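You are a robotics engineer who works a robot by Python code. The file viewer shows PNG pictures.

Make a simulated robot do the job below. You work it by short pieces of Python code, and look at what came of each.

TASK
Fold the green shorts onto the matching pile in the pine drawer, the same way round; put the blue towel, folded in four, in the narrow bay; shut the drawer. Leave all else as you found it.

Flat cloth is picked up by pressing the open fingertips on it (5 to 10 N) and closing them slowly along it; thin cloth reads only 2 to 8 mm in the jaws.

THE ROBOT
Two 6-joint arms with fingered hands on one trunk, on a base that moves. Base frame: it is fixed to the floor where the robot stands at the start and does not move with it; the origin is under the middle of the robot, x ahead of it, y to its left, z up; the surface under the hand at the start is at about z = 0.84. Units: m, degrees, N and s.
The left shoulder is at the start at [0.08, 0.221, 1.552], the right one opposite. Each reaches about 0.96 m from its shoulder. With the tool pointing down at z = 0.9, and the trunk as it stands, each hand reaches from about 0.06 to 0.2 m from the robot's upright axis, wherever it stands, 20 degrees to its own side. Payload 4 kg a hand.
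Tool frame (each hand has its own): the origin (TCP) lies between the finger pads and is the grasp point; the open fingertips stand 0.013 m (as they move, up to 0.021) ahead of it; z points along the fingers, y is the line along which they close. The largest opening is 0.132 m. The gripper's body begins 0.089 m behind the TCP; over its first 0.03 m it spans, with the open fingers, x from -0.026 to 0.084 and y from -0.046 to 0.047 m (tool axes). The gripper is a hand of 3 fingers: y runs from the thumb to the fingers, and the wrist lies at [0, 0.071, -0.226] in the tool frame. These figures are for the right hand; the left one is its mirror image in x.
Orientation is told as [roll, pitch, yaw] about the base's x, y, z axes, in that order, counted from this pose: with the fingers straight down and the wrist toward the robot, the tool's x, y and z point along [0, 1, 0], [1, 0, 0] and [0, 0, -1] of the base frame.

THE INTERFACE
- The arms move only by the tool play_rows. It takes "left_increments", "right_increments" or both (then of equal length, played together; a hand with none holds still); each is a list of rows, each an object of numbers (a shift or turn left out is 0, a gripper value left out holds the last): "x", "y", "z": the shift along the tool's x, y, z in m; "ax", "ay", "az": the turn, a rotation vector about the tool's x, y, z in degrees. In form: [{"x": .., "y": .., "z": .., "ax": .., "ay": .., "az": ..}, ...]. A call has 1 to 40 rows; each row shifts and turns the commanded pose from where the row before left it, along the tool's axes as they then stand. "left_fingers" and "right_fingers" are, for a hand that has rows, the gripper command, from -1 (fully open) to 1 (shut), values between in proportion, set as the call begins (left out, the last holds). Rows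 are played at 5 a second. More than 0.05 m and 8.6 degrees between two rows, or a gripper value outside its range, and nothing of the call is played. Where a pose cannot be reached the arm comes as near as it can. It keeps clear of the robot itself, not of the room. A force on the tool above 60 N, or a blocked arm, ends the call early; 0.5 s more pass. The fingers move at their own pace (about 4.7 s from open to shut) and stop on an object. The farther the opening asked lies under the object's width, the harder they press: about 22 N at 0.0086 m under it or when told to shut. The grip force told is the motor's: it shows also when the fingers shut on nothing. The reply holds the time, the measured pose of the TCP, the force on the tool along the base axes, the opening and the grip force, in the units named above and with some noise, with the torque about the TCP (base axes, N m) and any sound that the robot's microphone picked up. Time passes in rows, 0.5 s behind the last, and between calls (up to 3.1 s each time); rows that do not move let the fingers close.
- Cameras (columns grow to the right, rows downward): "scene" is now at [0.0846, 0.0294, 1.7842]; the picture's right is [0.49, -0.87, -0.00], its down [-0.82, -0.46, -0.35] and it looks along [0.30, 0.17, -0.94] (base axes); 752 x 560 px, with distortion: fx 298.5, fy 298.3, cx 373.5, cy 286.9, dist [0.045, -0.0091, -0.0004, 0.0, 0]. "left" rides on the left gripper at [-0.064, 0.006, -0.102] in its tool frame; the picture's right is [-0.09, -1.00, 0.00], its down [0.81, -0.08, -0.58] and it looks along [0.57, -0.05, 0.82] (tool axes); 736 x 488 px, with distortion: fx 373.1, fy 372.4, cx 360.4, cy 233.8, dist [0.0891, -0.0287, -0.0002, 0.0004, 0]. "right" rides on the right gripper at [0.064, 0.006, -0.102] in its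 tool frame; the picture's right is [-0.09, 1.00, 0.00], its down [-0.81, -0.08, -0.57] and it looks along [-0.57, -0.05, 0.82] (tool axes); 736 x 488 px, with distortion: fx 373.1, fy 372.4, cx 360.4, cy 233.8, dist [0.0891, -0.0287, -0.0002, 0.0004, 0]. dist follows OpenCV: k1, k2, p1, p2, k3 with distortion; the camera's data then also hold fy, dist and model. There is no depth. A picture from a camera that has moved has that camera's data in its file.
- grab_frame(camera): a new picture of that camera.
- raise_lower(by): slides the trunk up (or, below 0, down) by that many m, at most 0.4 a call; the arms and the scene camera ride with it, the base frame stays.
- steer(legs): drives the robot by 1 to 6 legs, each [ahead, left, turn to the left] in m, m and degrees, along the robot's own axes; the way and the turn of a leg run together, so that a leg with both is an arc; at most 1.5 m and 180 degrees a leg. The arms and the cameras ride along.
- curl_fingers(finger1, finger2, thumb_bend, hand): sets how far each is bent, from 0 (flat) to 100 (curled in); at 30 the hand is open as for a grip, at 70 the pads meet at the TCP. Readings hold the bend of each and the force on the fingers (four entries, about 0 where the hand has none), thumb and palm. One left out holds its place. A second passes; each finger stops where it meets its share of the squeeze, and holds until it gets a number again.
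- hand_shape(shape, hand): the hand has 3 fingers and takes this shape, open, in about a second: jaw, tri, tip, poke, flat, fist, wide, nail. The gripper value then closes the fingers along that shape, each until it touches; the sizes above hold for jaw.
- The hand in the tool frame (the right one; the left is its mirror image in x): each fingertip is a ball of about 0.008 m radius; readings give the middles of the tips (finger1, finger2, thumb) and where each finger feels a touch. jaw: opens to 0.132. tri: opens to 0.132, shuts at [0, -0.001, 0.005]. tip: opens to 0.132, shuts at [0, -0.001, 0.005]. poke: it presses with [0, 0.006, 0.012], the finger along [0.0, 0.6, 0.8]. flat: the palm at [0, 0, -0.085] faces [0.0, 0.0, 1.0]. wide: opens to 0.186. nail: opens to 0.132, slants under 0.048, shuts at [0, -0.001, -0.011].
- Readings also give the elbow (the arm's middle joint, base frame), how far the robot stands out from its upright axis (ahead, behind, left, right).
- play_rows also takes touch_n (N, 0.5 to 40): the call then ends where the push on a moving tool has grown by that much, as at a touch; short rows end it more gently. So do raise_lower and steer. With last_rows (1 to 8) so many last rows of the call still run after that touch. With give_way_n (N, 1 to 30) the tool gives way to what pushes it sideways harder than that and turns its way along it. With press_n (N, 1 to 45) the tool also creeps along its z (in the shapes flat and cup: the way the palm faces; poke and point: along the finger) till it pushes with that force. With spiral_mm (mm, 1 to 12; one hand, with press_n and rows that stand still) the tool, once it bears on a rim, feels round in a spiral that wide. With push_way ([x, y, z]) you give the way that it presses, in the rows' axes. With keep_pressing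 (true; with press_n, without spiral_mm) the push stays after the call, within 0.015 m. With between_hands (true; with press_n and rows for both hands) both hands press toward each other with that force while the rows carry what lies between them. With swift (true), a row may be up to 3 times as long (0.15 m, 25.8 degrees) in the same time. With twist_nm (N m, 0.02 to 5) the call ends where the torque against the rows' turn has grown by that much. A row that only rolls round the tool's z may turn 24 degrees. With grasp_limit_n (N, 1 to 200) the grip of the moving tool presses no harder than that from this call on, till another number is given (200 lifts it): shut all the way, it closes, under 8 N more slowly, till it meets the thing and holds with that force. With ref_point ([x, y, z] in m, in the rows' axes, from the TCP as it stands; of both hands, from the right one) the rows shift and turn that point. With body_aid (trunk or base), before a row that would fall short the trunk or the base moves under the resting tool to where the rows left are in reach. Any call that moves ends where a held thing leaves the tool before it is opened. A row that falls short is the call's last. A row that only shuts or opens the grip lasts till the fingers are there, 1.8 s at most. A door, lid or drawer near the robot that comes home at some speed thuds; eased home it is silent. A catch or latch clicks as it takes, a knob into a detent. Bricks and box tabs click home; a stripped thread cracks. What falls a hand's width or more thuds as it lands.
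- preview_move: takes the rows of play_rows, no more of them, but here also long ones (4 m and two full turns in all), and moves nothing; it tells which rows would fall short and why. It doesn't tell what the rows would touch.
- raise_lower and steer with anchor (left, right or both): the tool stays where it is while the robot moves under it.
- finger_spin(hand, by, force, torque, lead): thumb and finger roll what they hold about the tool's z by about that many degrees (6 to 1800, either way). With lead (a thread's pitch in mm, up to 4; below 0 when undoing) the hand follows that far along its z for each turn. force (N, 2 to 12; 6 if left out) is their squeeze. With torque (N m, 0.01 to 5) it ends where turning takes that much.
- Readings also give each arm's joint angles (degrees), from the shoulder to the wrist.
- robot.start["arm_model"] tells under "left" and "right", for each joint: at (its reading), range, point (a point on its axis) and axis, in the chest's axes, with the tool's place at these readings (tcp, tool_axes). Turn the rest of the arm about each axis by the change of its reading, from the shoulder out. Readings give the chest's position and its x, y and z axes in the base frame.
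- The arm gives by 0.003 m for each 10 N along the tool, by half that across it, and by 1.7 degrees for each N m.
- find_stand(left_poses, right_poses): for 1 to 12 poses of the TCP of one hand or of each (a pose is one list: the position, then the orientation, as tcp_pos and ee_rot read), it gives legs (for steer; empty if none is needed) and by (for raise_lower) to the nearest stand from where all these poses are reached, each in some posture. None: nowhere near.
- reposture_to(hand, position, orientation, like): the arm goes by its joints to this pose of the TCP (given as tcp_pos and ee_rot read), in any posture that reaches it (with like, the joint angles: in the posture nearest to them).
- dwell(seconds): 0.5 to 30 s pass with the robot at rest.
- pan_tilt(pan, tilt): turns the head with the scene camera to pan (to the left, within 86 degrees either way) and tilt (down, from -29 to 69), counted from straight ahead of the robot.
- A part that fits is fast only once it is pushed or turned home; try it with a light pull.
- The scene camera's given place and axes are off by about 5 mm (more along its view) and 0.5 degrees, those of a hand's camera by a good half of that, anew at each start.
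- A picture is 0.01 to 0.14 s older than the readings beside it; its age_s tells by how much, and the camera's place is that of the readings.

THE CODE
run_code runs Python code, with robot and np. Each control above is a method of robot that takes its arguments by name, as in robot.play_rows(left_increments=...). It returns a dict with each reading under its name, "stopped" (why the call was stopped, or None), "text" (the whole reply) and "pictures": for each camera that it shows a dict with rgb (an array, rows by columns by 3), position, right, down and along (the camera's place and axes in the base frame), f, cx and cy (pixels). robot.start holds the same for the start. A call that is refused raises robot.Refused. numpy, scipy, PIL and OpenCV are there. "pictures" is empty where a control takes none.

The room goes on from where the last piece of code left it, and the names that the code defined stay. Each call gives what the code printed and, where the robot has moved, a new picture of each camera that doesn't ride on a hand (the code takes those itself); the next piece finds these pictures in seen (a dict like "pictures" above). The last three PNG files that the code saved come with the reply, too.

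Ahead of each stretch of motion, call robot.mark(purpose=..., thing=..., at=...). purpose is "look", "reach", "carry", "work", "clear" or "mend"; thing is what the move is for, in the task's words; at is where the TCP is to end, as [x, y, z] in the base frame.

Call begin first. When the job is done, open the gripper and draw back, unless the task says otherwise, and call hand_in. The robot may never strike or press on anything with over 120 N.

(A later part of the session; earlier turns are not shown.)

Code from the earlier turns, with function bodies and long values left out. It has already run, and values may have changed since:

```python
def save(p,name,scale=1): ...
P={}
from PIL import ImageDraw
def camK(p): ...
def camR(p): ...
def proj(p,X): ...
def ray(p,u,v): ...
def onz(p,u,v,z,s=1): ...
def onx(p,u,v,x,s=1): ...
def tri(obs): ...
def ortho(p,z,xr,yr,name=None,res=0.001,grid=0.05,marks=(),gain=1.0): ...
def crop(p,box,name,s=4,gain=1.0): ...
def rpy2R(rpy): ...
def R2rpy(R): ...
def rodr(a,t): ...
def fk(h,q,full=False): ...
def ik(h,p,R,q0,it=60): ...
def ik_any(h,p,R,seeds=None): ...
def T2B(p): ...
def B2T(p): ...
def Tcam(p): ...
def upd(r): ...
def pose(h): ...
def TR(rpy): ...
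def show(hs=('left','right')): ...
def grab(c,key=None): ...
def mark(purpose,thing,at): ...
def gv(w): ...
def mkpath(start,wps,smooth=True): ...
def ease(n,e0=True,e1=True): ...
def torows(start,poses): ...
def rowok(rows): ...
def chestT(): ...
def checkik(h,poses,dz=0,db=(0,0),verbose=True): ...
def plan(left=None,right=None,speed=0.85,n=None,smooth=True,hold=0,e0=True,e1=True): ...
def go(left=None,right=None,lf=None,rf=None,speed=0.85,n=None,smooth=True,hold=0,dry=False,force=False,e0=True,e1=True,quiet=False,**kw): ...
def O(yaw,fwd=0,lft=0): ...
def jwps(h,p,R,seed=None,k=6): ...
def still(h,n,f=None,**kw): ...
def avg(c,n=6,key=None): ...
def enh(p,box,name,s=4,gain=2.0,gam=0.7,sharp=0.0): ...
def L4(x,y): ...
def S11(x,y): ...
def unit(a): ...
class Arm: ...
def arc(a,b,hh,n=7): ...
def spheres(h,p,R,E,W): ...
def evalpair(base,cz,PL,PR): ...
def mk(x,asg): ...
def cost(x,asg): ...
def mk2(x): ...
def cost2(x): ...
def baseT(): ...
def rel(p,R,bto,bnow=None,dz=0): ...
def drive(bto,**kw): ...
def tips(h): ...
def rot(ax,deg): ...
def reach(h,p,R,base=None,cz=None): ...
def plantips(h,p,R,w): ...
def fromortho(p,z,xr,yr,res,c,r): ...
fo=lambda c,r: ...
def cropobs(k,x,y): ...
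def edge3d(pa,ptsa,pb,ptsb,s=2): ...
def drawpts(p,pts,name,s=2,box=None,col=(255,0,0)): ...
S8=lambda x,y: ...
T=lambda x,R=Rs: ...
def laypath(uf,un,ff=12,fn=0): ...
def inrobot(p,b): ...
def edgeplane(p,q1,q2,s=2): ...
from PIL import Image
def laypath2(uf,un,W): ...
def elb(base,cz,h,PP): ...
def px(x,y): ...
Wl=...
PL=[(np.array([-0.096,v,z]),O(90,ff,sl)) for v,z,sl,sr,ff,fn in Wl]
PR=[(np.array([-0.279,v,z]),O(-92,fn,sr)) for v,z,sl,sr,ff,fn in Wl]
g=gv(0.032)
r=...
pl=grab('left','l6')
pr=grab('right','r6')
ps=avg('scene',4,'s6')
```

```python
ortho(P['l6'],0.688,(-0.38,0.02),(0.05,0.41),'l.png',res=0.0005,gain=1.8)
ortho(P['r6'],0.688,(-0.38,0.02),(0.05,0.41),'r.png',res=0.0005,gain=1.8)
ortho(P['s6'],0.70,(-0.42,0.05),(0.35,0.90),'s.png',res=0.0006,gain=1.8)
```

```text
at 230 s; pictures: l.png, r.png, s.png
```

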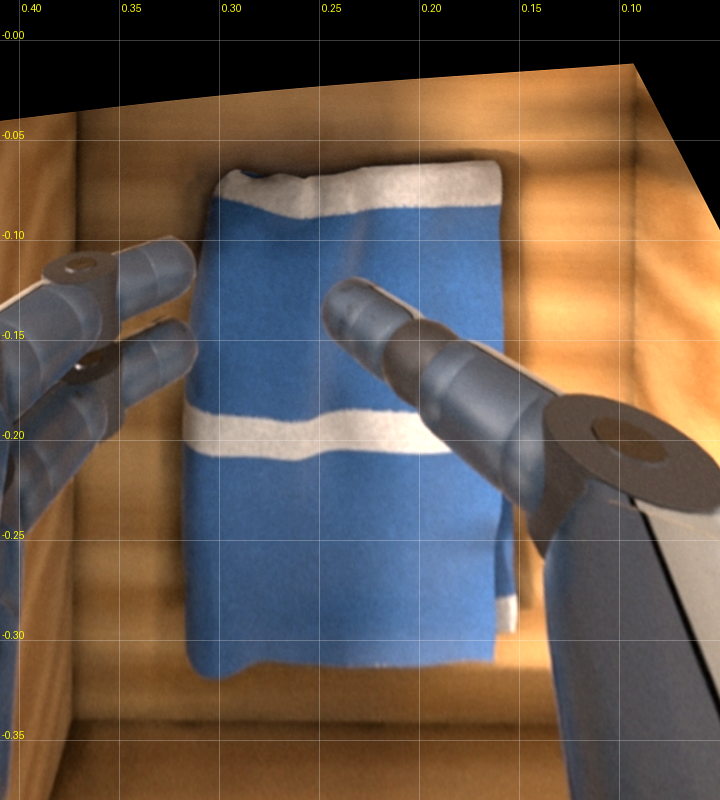

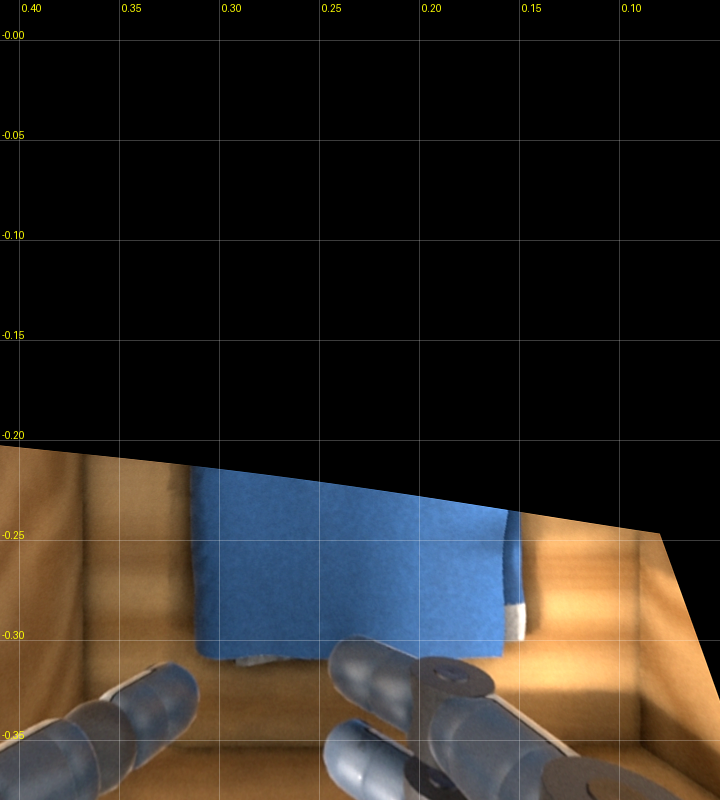

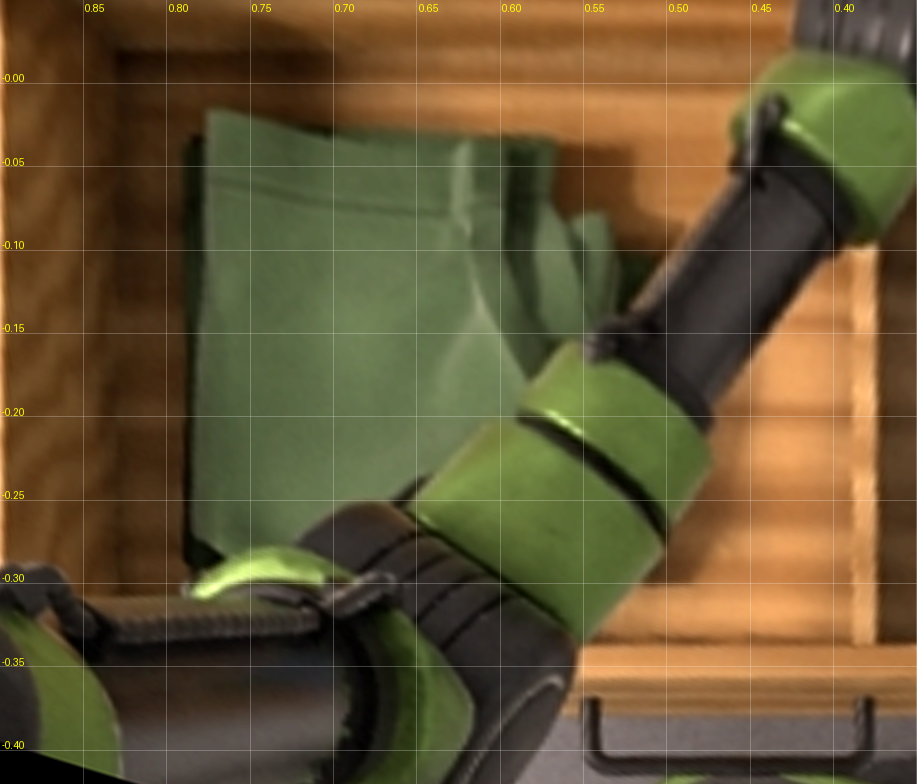

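```python
b=baseT()
for yaw,lean in ((-90,55),(-90,45),(-60,50),(-45,50),(0,55)):
    for v in (0.26,0.31):
        print(yaw,lean,v,[ (reach('right',np.array([u,v,0.73]),O(yaw,lean))) for u in (-0.44,-0.40,-0.3,-0.2,-0.1,-0.015)])
for p,R in [((-0.2,0.62,1.02),O(60,15)),((-0.2,0.66,1.0),O(45,20)),((-0.25,0.70,1.0),O(30,25)),((-0.22,0.62,0.98),O(70,12))]:
    print(p,reach('left',np.array(p),R))
s0=Tcam(robot.start['pictures']['scene'])
Image.fromarray(s0['rgb']).resize((1504,1120),Image.BICUBIC).save('s.png')
print(list(P.keys()))
```

```text
-90 55 0.26 [(0.595, -59), (0.596, 30), (0.609, 41), (0.637, 54), (0.679, 49), (0.724, None)]
-90 55 0.31 [(0.598, -12), (0.598, 26), (0.611, 43), (0.639, 55), (0.681, 48), (0.726, None)]
-90 45 0.26 [(0.565, 25), (0.567, 29), (0.585, 41), (0.619, 55), (0.666, 55), (0.714, 26)]
-90 45 0.31 [(0.568, 13), (0.57, 13), (0.588, 43), (0.621, 56), (0.668, 54), (0.717, 23)]
-60 50 0.26 [(0.553, 25), (0.556, 29), (0.576, 41), (0.611, 55), (0.66, 57), (0.711, 30)]
-60 50 0.31 [(0.557, 19), (0.56, 32), (0.579, 43), (0.615, 56), (0.664, 56), (0.713, 27)]
-45 50 0.26 [(0.543, 26), (0.547, 30), (0.568, 42), (0.606, 56), (0.657, 59), (0.708, 32)]
-45 50 0.31 [(0.548, 23), (0.551, 33), (0.573, 44), (0.61, 57), (0.661, 57), (0.712, 28)]
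0 55 0.26 [(0.544, 20), (0.547, 32), (0.568, 43), (0.605, 56), (0.656, 59), (0.707, 33)]
0 55 0.31 [(0.553, 13), (0.556, 29), (0.577, 47), (0.614, 59), (0.663, 56), (0.714, 26)]
(-0.2, 0.62, 1.02) (0.346, -19)
(-0.2, 0.66, 1.0) (0.359, -23)
(-0.25, 0.7, 1.0) (0.327, -24)
(-0.22, 0.62, 0.98) (0.36, -10)
['scene0', 'left0', 'right0', 'scene0T', 'left0T', 'right0T', 's1', 'r1', 's2', 'r2', 's3', 'l3', 'l4', 'r4', 's4', 'l5', 'r5', 'l6', 'r6', 's6', 'l7', 'r7', 's8', 'l8', 'r8', 's9', 'l9', 'r9', 's10', 'l10', 'r10', 'l11', 'r11', 's11', 's12', 's13', 'l13', 'l14', 'r14', 'l15', 'r15', 'l16', 'r16', 's17', 'l17', 'r17', 's18', 's19', 'l19', 'r19', 's20', 'l20', 'r20', 's21', 's22', 'l22', 'r22', 's23', 'l24', 'r24', 's24', 'l25', 'r25', 'l26', 'r26', 'l27', 'r27', 's28', 's29', 'l29', 'r29', 's30', 's31', 'r31', 's32', 's33', 'r33', 'l33', 'r34', 'l34', 's35', 'r35', 'l35', 's36', 'r36', 'r37', 's37', 'r38', 's38', 'l39', 'r39', 's39', 'r40', 'l40', 'r41', 'l41', 's_now', 'l_now', 'r_now', 'l1', 'l2', 'r3', 's5']
at 230 s; pictures: s.png
```

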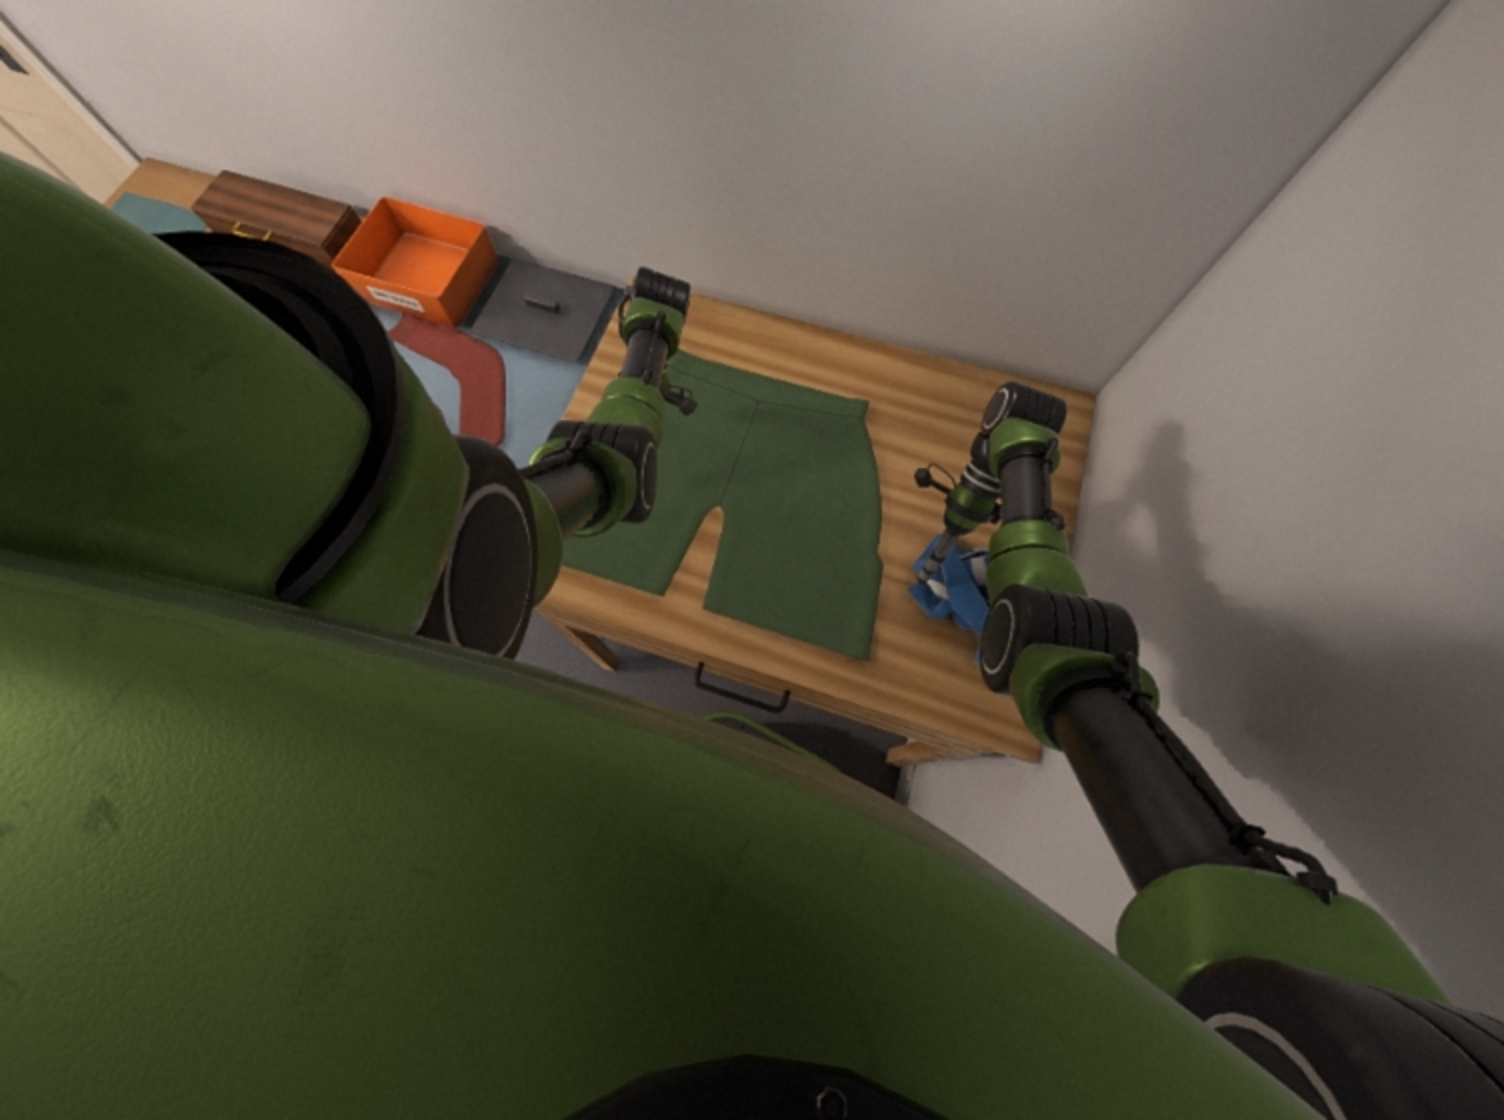

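```python
for p,R in [((-0.05,0.66,1.0),O(45,30)),((-0.1,0.66,1.0),O(45,40)),((-0.02,0.62,1.0),O(60,25)),((-0.08,0.68,0.98),O(40,35))]:
    print(p,reach('left',np.array(p),R))
Rp=O(-50,50)
WL=[(np.array([-0.10,0.32,0.91]),O(85,15)),(np.array([-0.06,0.66,1.0]),O(45,33))]
WR=[(np.array([-0.295,0.283,0.87]),O(-85,18)),(np.array([-0.385,0.28,0.875]),O(-68,36)),(np.array([-0.432,0.28,0.81]),O(-55,46)),(np.array([-0.425,0.28,0.732]),Rp)]
go(left=WL,right=WR,speed=0.75,dry=True)
rows,poses=plan(WL,WR,0.75)
for (pl_,Rl_),(pr_,Rr_) in zip(poses['left'],poses['right']):
    pts=np.array([[x,y,z] for x in (-0.022,0.022) for y,z in ((-0.032,0.013),(0.032,0.013),(-0.065,-0.03),(0.065,-0.03))]+[[x,y,-0.089] for x in (-0.026,0.084) for y in (-0.046,0.046)])
    Q=pts@Rr_.T+pr_
    d=np.maximum(np.abs(Q[:,[0,2]]-[-0.3665,0.74])-[0.0095,0.08],0)
    print(np.round(pl_,3),np.round(pr_,3),'panel clearance %.3f'%np.linalg.norm(d,axis=1).min(), np.round(evalpair(baseT(),1.454,[(pl_,Rl_)],[(pr_,Rr_)]),3))
```

```text
(-0.05, 0.66, 1.0) (0.451, -9)
(-0.1, 0.66, 1.0) (0.392, 0)
(-0.02, 0.62, 1.0) (0.476, -2)
(-0.08, 0.68, 0.98) (0.432, -5)
  ik left bad [(12, 0.017), (13, 0.036), (14, 0.044)] min [ -19.   -2.    0.   82.   29. -115.   36.] max [ 33.   6.   0. 121.  33. -57. 112.] min v of joints 0.32
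  ik right bad [] min [-63. -46.   0.  94.  16. -80.  61.] max [-24. -11.   0. 125.  38. -21.  95.] min v of joints 0.02
rows 15
left hand would fall short: row 13, 14, 15 (row 13: joint 5 at its end (1 is at the shoulder); short by 0.023 m and 2.0 degrees; the last pose is in reach with the trunk moved by 0.05 m; with body_aid the robot looks for a place from which the rows are in reach)
left fingertips at the last pose, as now bent (base frame): [[0.174, 0.322, 1.009], [0.157, 0.336, 1.0], [0.143, 0.289, 0.987]]
right fingertips at the last pose, as now bent (base frame): [[-0.11, -0.143, 0.747], [-0.118, -0.16, 0.733], [-0.142, -0.119, 0.717]]
[-0.1    0.288  0.816] [-0.279  0.284  0.813] panel clearance 0.056 [36.265  0.024  0.593  0.026]
[-0.1    0.294  0.849] [-0.282  0.284  0.839] panel clearance 0.055 [34.831  0.034  0.568  0.026]
[-0.1    0.305  0.884] [-0.289  0.283  0.863] panel clearance 0.054 [33.737  0.05   0.539  0.027]
[-0.1    0.319  0.909] [-0.298  0.283  0.871] panel clearance 0.050 [30.724  0.071  0.517  0.028]
[-0.1    0.336  0.924] [-0.313  0.282  0.872] panel clearance 0.038 [28.173  0.096  0.5    0.029]
[-0.098  0.356  0.939] [-0.334  0.281  0.874] panel clearance 0.029 [25.608  0.128  0.484  0.032]
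[-0.096  0.381  0.952] [-0.357  0.28   0.875] panel clearance 0.028 [23.526  0.165  0.467  0.032]
[-0.093  0.409  0.964] [-0.378  0.28   0.875] panel clearance 0.033 [21.712  0.203  0.452  0.028]
[-0.089  0.441  0.974] [-0.396  0.28   0.871] panel clearance 0.041 [16.723  0.219  0.438  0.028]
[-0.085  0.477  0.983] [-0.416  0.28   0.851] panel clearance 0.037 [11.7    0.228  0.428  0.034]
[-0.08   0.516  0.99 ] [-0.43   0.28   0.824] panel clearance 0.027 [6.715 0.237 0.446 0.042]
[-0.074  0.559  0.995] [-0.432  0.28   0.798] panel clearance 0.021 [1.91  0.251 0.475 0.044]
[-0.067  0.605  0.999] [-0.431  0.28   0.768] panel clearance 0.020 [-2.481  0.27   0.506  0.047]
[-0.062  0.642  1.   ] [-0.427  0.28   0.744] panel clearance 0.017 [-5.309  0.29   0.533  0.052]
[-0.06  0.66  1.  ] [-0.425  0.28   0.732] panel clearance 0.015 [-6.442  0.3    0.546  0.055]
at 230 s; pictures: scene
```

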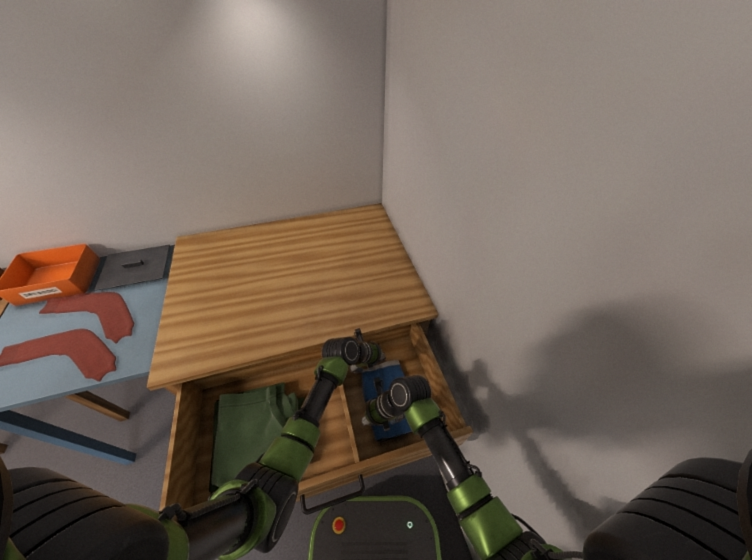

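```python
b=baseT()
for yaw,lean in ((-90,15),(-90,30),(-90,45),(-50,25),(-50,50),(0,30),(0,50)):
    for v in (0.28,0.34):
        o=elb(b,1.454,'right',[(np.array([u,v,0.74]),O(yaw,lean)) for u in (-0.43,-0.36,-0.25,-0.12,-0.03)])
        print(yaw,lean,v,[(x[0][1],x[2]) if x else None for x in o])
print()
for yaw,lean in ((90,30),(50,50),(0,50)):
    for v in (0.46,0.62):
        o=elb(b,1.454,'left',[(np.array([u,v,0.74]),O(yaw,lean)) for u in (-0.47,-0.43,-0.36,-0.25,-0.12,-0.03)])
        print(yaw,lean,v,[(x[0][1],x[2]) if x else None for x in o])
for p,R in [((-0.1,0.60,0.95),O(60,45)),((-0.1,0.64,0.95),O(45,50)),((-0.15,0.66,0.93),O(45,55)),((0.0,0.62,0.96),O(60,35))]:
    print(p,reach('left',np.array(p),R))
```

```text
-90 15 0.28 [(0.14, 32), (0.17, 42), (0.18, 50), (0.19, 52), None]
-90 15 0.34 [(0.09, 35), (0.14, 44), (0.18, 57), (0.21, 56), None]
-90 30 0.28 [(0.11, 27), (0.15, 36), (0.18, 51), (0.19, 64), (0.19, 38)]
-90 30 0.34 [(0.04, 32), (0.11, 39), (0.17, 53), (0.2, 62), (0.22, 35)]
-90 45 0.28 [(0.02, -6), (0.13, 33), (0.17, 47), (0.19, 63), (0.19, 40)]
-90 45 0.34 [(0.01, 15), (0.08, 37), (0.15, 49), (0.19, 61), (0.21, 36)]
-50 25 0.28 [(0.13, 33), (0.16, 42), (0.18, 37), (0.19, 39), None]
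-50 25 0.34 [(0.09, 37), (0.14, 45), (0.18, 43), (0.21, 44), None]
-50 50 0.28 [(0.03, 27), (0.12, 34), (0.17, 48), (0.19, 65), (0.2, 43)]
-50 50 0.34 [(0.02, 21), (0.08, 38), (0.16, 51), (0.2, 63), (0.22, 39)]
0 30 0.28 [(0.09, 34), (0.14, 30), (0.18, 27), (0.21, 31), None]
0 30 0.34 [(0.09, 34), (0.14, 30), (0.19, 28), (0.23, 33), None]
0 50 0.28 [(0.03, 30), (0.09, 38), (0.16, 51), (0.2, 53), (0.22, 42)]
0 50 0.34 [(0.05, 20), (0.1, 39), (0.16, 51), (0.22, 53), (0.25, 35)]

90 30 0.46 [(0.71, -18), (0.76, -2), (0.8, 6), (0.68, 37), (0.62, 53), (0.6, 67)]
90 30 0.62 [(0.49, -47), (0.45, -31), (0.41, 12), (0.53, 37), (0.59, 46), (0.62, 50)]
50 50 0.46 [(0.69, -20), (0.72, -9), (0.79, 10), (0.71, 36), (0.63, 51), (0.6, 64)]
50 50 0.62 [(0.54, -60), (0.5, -50), (0.41, -10), (0.51, 34), (0.59, 50), (0.61, 54)]
0 50 0.46 [(0.71, -3), (0.73, 8), (0.76, 34), (0.7, 41), (0.62, 51), (0.59, 52)]
0 50 0.62 [(0.58, -64), (0.57, -68), (0.37, 11), (0.59, 32), (0.6, 49), (0.61, 52)]
(-0.1, 0.6, 0.95) (0.413, 25)
(-0.1, 0.64, 0.95) (0.415, 21)
(-0.15, 0.66, 0.93) (0.413, 25)
(0.0, 0.62, 0.96) (0.491, 13)
at 230 s; pictures: none, as the robot has not moved
```

```python
WL=[(np.array([-0.102,0.30,0.885]),O(87,18)),(np.array([-0.10,0.45,0.945]),O(70,35)),(np.array([-0.10,0.63,0.95]),O(50,48))]
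WR=[(np.array([-0.292,0.28,0.86]),O(-91,9)),(np.array([-0.375,0.27,0.872]),O(-90,14)),(np.array([-0.418,0.265,0.825]),O(-90,15)),(np.array([-0.413,0.265,0.76]),O(-90,15))]
go(left=WL,right=WR,speed=0.7,dry=True)
rows,poses=plan(WL,WR,0.7)
pts=np.array([[x,y,z] for x in (-0.022,0.022) for y,z in ((-0.032,0.013),(0.032,0.013),(-0.065,-0.03),(0.065,-0.03))]+[[x,y,-0.089] for x in (-0.026,0.03,0.06,0.084) for y in (-0.046,0.046)])
for (pl_,Rl_),(pr_,Rr_) in zip(poses['left'],poses['right']):
    Q=pts@Rr_.T+pr_
    d=np.maximum(np.abs(Q[:,[0,2]]-[-0.3665,0.74])-[0.0095,0.08],0)
    print(np.round(pl_,3),np.round(pr_,3),'panel clearance %.3f'%np.linalg.norm(d,axis=1).min(), np.round(evalpair(baseT(),1.454,[(pl_,Rl_)],[(pr_,Rr_)]),3), elb(baseT(),1.454,'right',[(pr_,Rr_)])[0][0])
```

```text
ik left bad [] min [-20. -18.   0.  82.  25. -95.  25.] max [ 34.   6.   0. 123.  34. -57. 113.] min v of joints 0.32
  ik right bad [] min [-25. -37.   0. 100.  35. -83.  72.] max [-22. -10.   0. 124.  45. -61.  96.] min v of joints 0.16
rows 14
every row is in reach
left fingertips at the last pose, as now bent (base frame): [[0.137, 0.286, 0.965], [0.122, 0.299, 0.951], [0.115, 0.251, 0.935]]
right fingertips at the last pose, as now bent (base frame): [[-0.099, -0.169, 0.758], [-0.122, -0.174, 0.752], [-0.121, -0.124, 0.756]]
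[-0.1    0.286  0.817] [-0.279  0.284  0.812] panel clearance 0.056 [35.779  0.02   0.592  0.025] [-0.64, 0.18, 1.08]
[-0.101  0.29   0.848] [-0.282  0.283  0.834] panel clearance 0.054 [33.388  0.022  0.566  0.025] [-0.65, 0.18, 1.08]
[-0.102  0.298  0.879] [-0.288  0.281  0.854] panel clearance 0.052 [31.443  0.029  0.539  0.025] [-0.66, 0.18, 1.08]
[-0.102  0.311  0.899] [-0.297  0.279  0.862] panel clearance 0.048 [31.331  0.041  0.517  0.028] [-0.68, 0.18, 1.08]
[-0.101  0.339  0.916] [-0.317  0.276  0.867] panel clearance 0.036 [30.739  0.07   0.49   0.033] [-0.7, 0.17, 1.09]
[-0.101  0.376  0.931] [-0.344  0.273  0.87 ] panel clearance 0.033 [26.962  0.11   0.464  0.037] [-0.73, 0.17, 1.1]
[-0.1    0.416  0.941] [-0.369  0.271  0.872] panel clearance 0.036 [24.033  0.153  0.442  0.039] [-0.76, 0.17, 1.11]
[-0.1    0.453  0.945] [-0.388  0.268  0.868] panel clearance 0.041 [22.986  0.191  0.427  0.037] [-0.78, 0.17, 1.12]
[-0.1    0.486  0.947] [-0.407  0.266  0.85 ] panel clearance 0.024 [24.619  0.23   0.419  0.036] [-0.8, 0.16, 1.13]
[-0.1    0.521  0.948] [-0.418  0.265  0.829] panel clearance 0.017 [24.64   0.266  0.43   0.029] [-0.81, 0.16, 1.13]
[-0.1    0.555  0.949] [-0.418  0.265  0.809] panel clearance 0.017 [24.075  0.281  0.448  0.019] [-0.8, 0.16, 1.13]
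[-0.1    0.591  0.95 ] [-0.417  0.265  0.787] panel clearance 0.016 [24.002  0.283  0.47   0.009] [-0.8, 0.17, 1.13]
[-0.1    0.617  0.95 ] [-0.415  0.265  0.769] panel clearance 0.014 [21.715  0.285  0.488  0.003] [-0.79, 0.17, 1.12]
[-0.1   0.63  0.95] [-0.413  0.265  0.76 ] panel clearance 0.012 [20.677  0.287  0.497  0.   ] [-0.78, 0.17, 1.12]
at 230 s; pictures: scene
```

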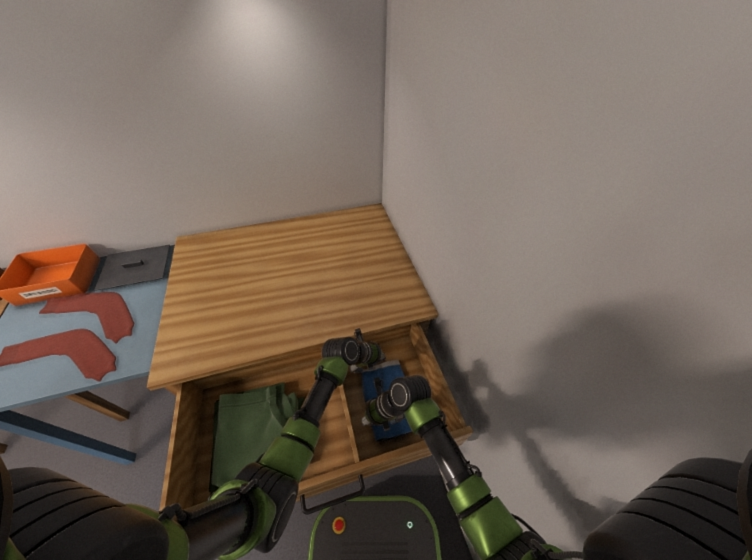

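```python
WR=[(np.array([-0.292,0.283,0.86]),O(-91,9)),(np.array([-0.377,0.28,0.872]),O(-90,14)),(np.array([-0.422,0.277,0.825]),O(-90,15)),(np.array([-0.415,0.277,0.762]),O(-90,15))]
mark('reach','pine drawer',[-0.415,0.277,0.762])
r=go(left=WL,right=WR,speed=0.7,lf=-1)
pl=avg('left',3,'l7b'); pr=avg('right',3,'r7b'); ps=avg('scene',4,'s7b')
enh(pl,(0,0,736,488),'l.png',s=1.5,gain=1.4,gam=0.8); enh(pr,(0,0,736,488),'r.png',s=1.5,gain=1.4,gam=0.8)
enh(ps,(150,290,500,540),'s.png',s=4,gain=1.6,gam=0.8)
```

```text
t 233.7 stopped None | base uv [-0.6263  0.4175] hd -16.0 chest z 1.455
  left [-0.0997  0.6305  0.9502] [-40.4 -28.4  60.8] F [-0.8 -2.1 -2.4] w 0.1313 g 0.0 ff [0.1, 0.0, 0.0, 0.0, 0.0, 0.0] q [33.8, -17.5, 0.0, 122.2, 34.1, -94.6, 25.5]
  right [-0.4151  0.2768  0.7625] [ 14.8  -0.3 -89.9] F [0.1 0.2 0.8] w 0.032 g 0.2 ff [0.1, 0.0, 0.0, 0.0, 0.1, 0.1] q [-27.2, -33.3, 0.0, 105.8, 43.8, -58.4, 76.5]
at 234 s; pictures: scene, l.png, r.png, s.png
```

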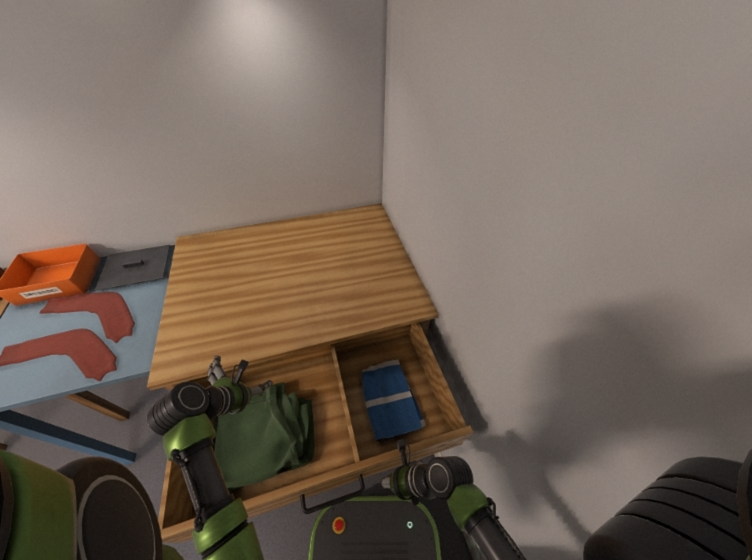

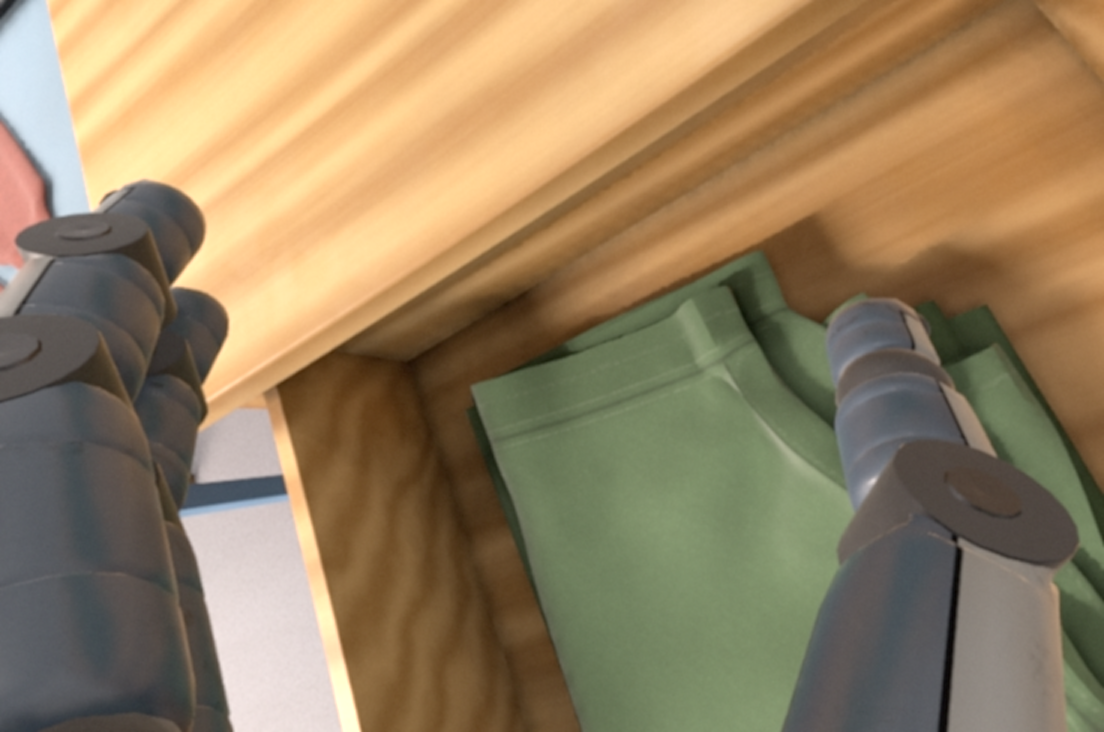

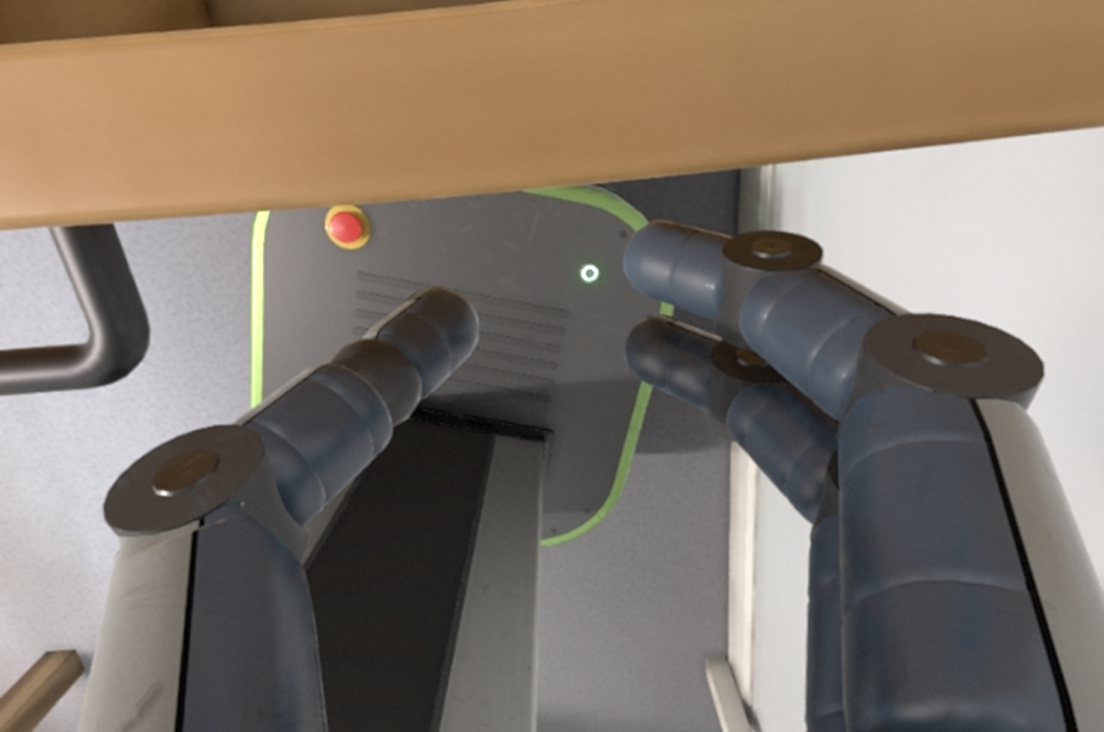

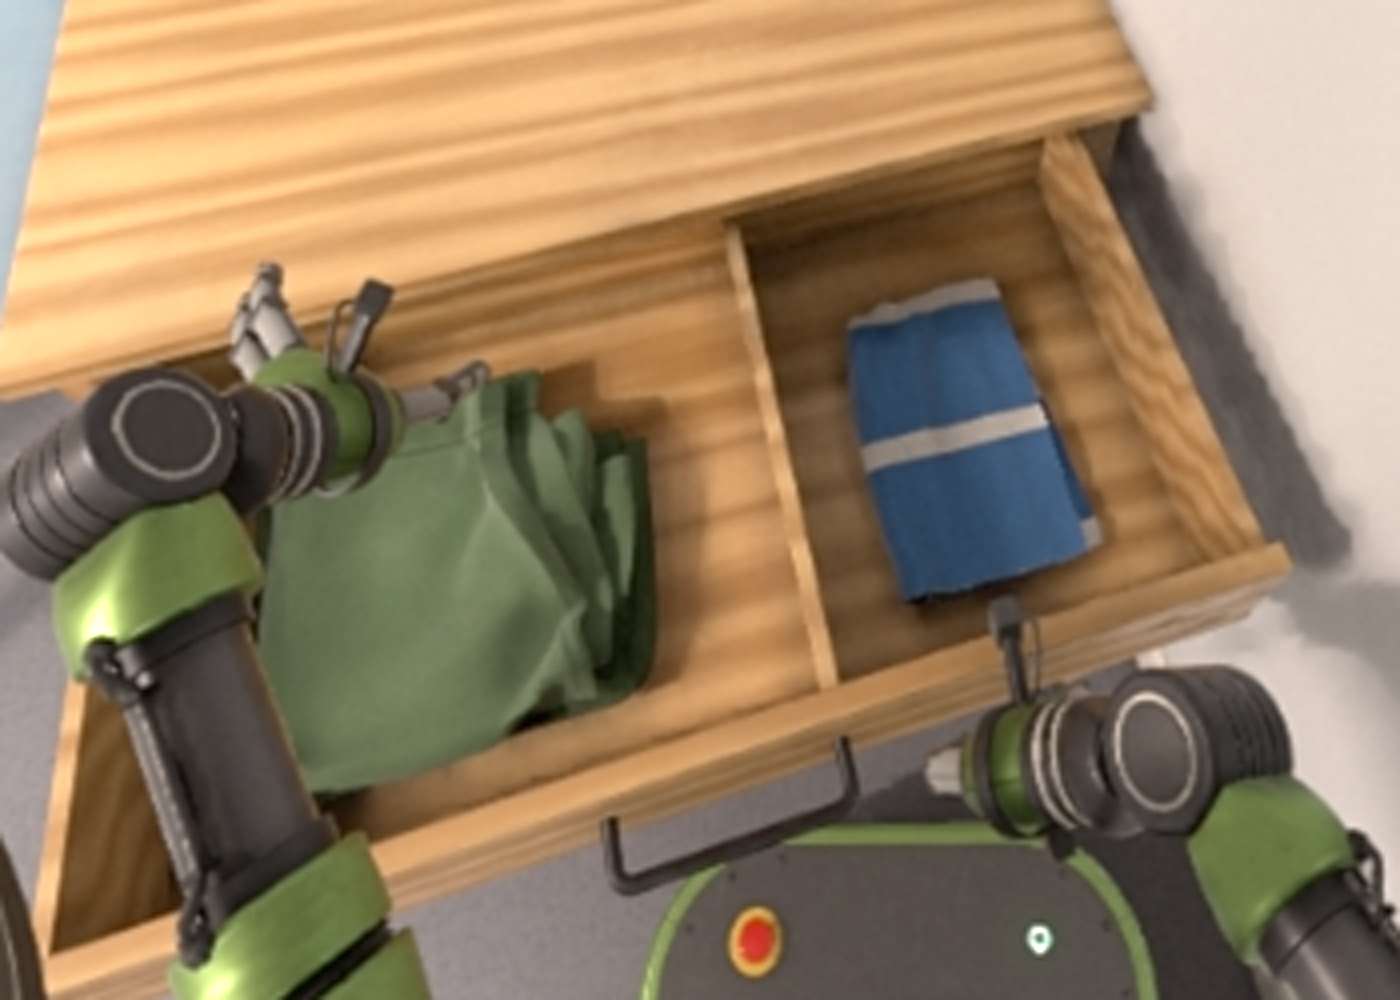

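```python
ks=[k for k in P if k[0] in 'slr' and k not in ('scene0','left0','right0','scene0T','left0T','right0T')]
th=[]
for k in ks:
    im=Image.fromarray((255*np.clip(P[k]['rgb']*1.3/255,0,1)**0.8).astype(np.uint8)).resize((184,124)); ImageDraw.Draw(im).text((3,3),k,fill=(255,255,0)); th.append(im)
n=len(th); cols=10; sheet=Image.new('RGB',(184*cols,124*((n+cols-1)//cols)))
for i,im in enumerate(th): sheet.paste(im,(184*(i%cols),124*(i//cols)))
sheet.save('s.png')
import glob; print(sorted(glob.glob('*.png')))
```

```text
['c.png', 'l.png', 'l0.png', 'left0.png', 'o.png', 'o2.png', 'o3.png', 'r.png', 'r0.png', 'right0.png', 's.png', 's0.png', 'scene0.png']
at 234 s; pictures: s.png
```

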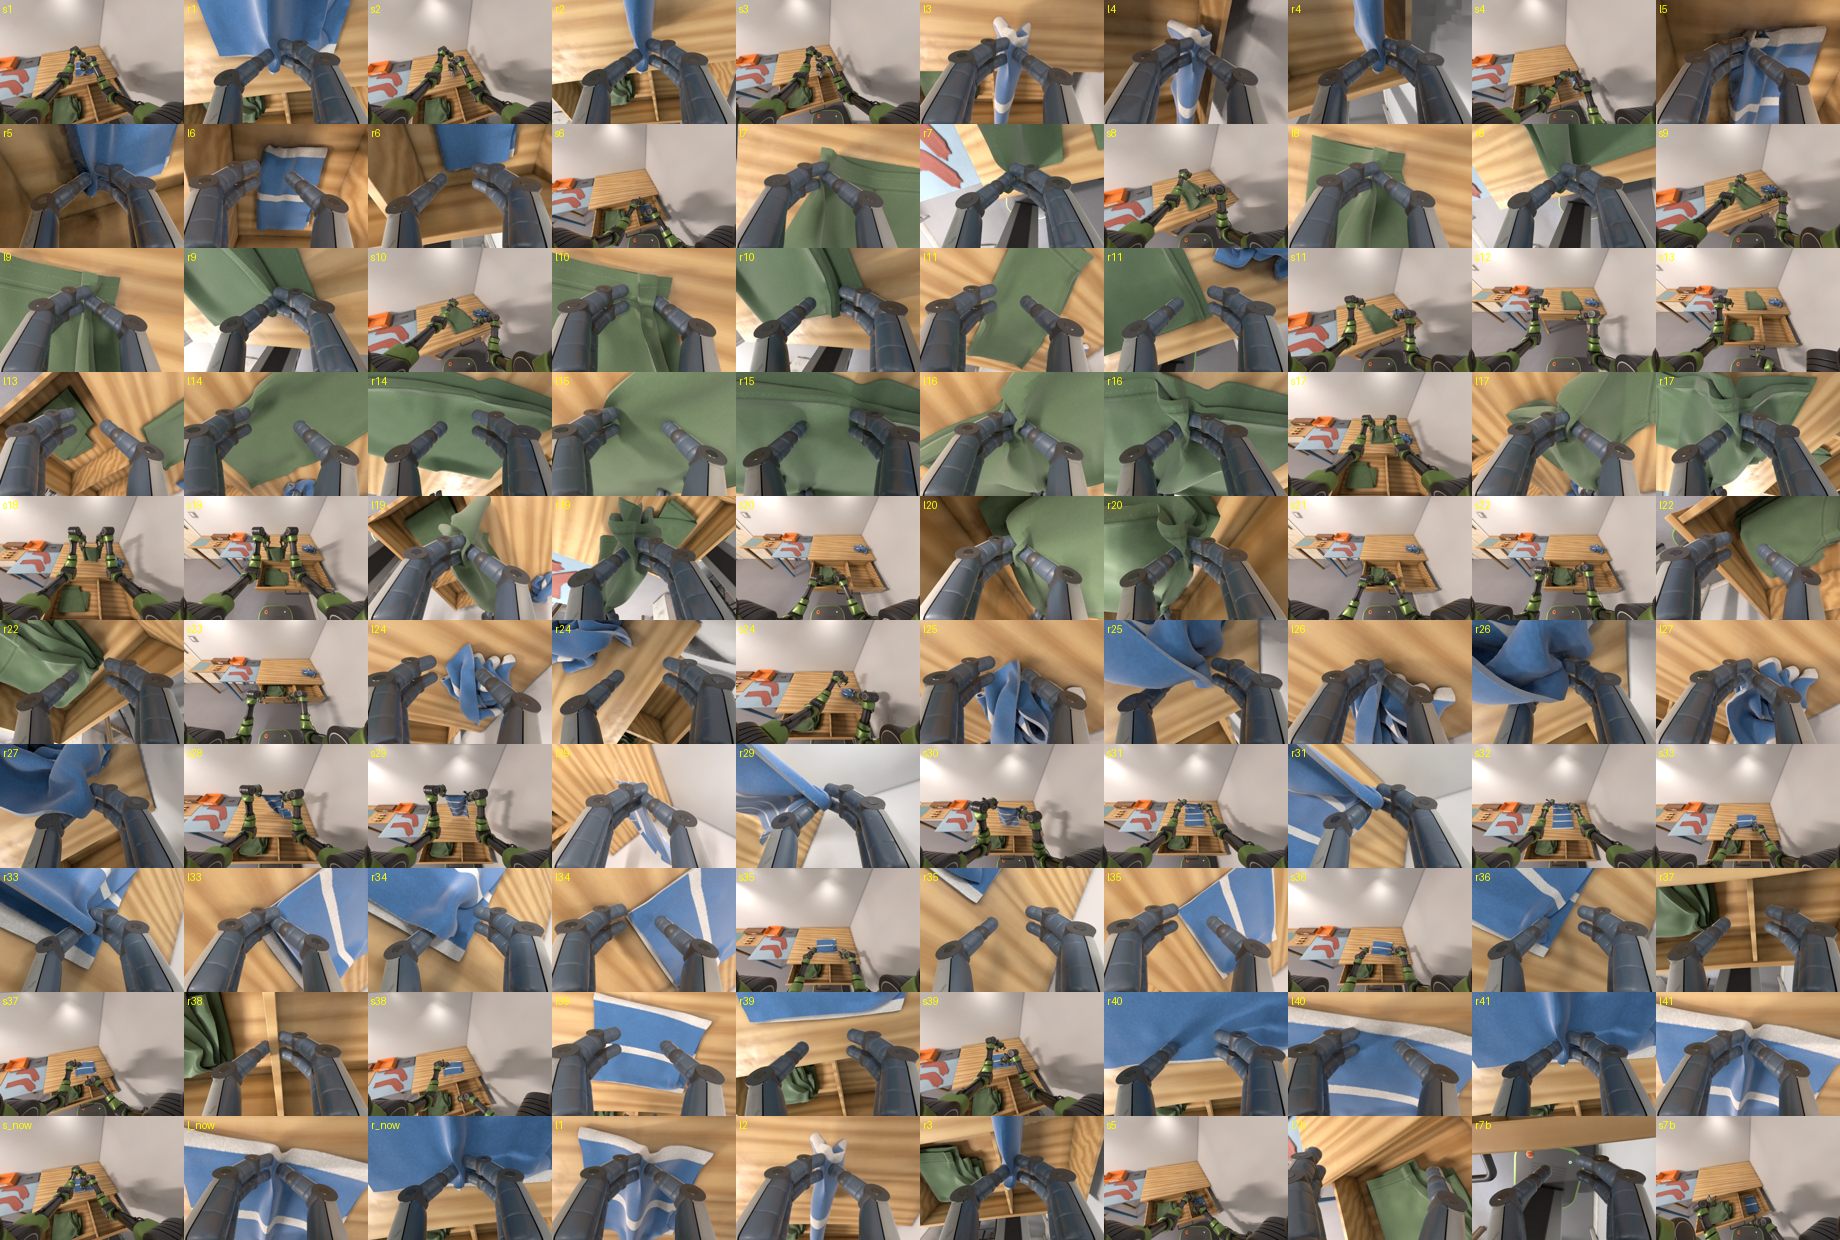

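```python
ortho(P['s18'],0.70,(-0.42,0.05),(0.42,0.90),'l.png',res=0.0006,gain=1.8)
enh(P['l13'],(0,0,736,488),'r.png',s=1.5,gain=1.8,gam=0.8)
ortho(P['s3'],0.71,(-0.42,0.05),(0.42,0.90),'o.png',res=0.0006,gain=1.8)
a=Image.open('l.png'); b_=Image.open('o.png'); ortho(P['s7b'],0.71,(-0.42,0.05),(0.42,0.90),'o2.png',res=0.0006,gain=1.8); c_=Image.open('o2.png')
sheet=Image.new('RGB',(a.width*2,a.height)); sheet.paste(a,(0,0)); sheet.paste(c_,(a.width,0)); sheet.save('s.png')
enh(P['l13'],(0,0,736,488),'r.png',s=1.5,gain=1.8,gam=0.8)
enh(P['r22'],(0,0,736,488),'l.png',s=1.5,gain=1.5,gam=0.8)
```

```text
at 234 s; pictures: s.png, r.png, l.png
```

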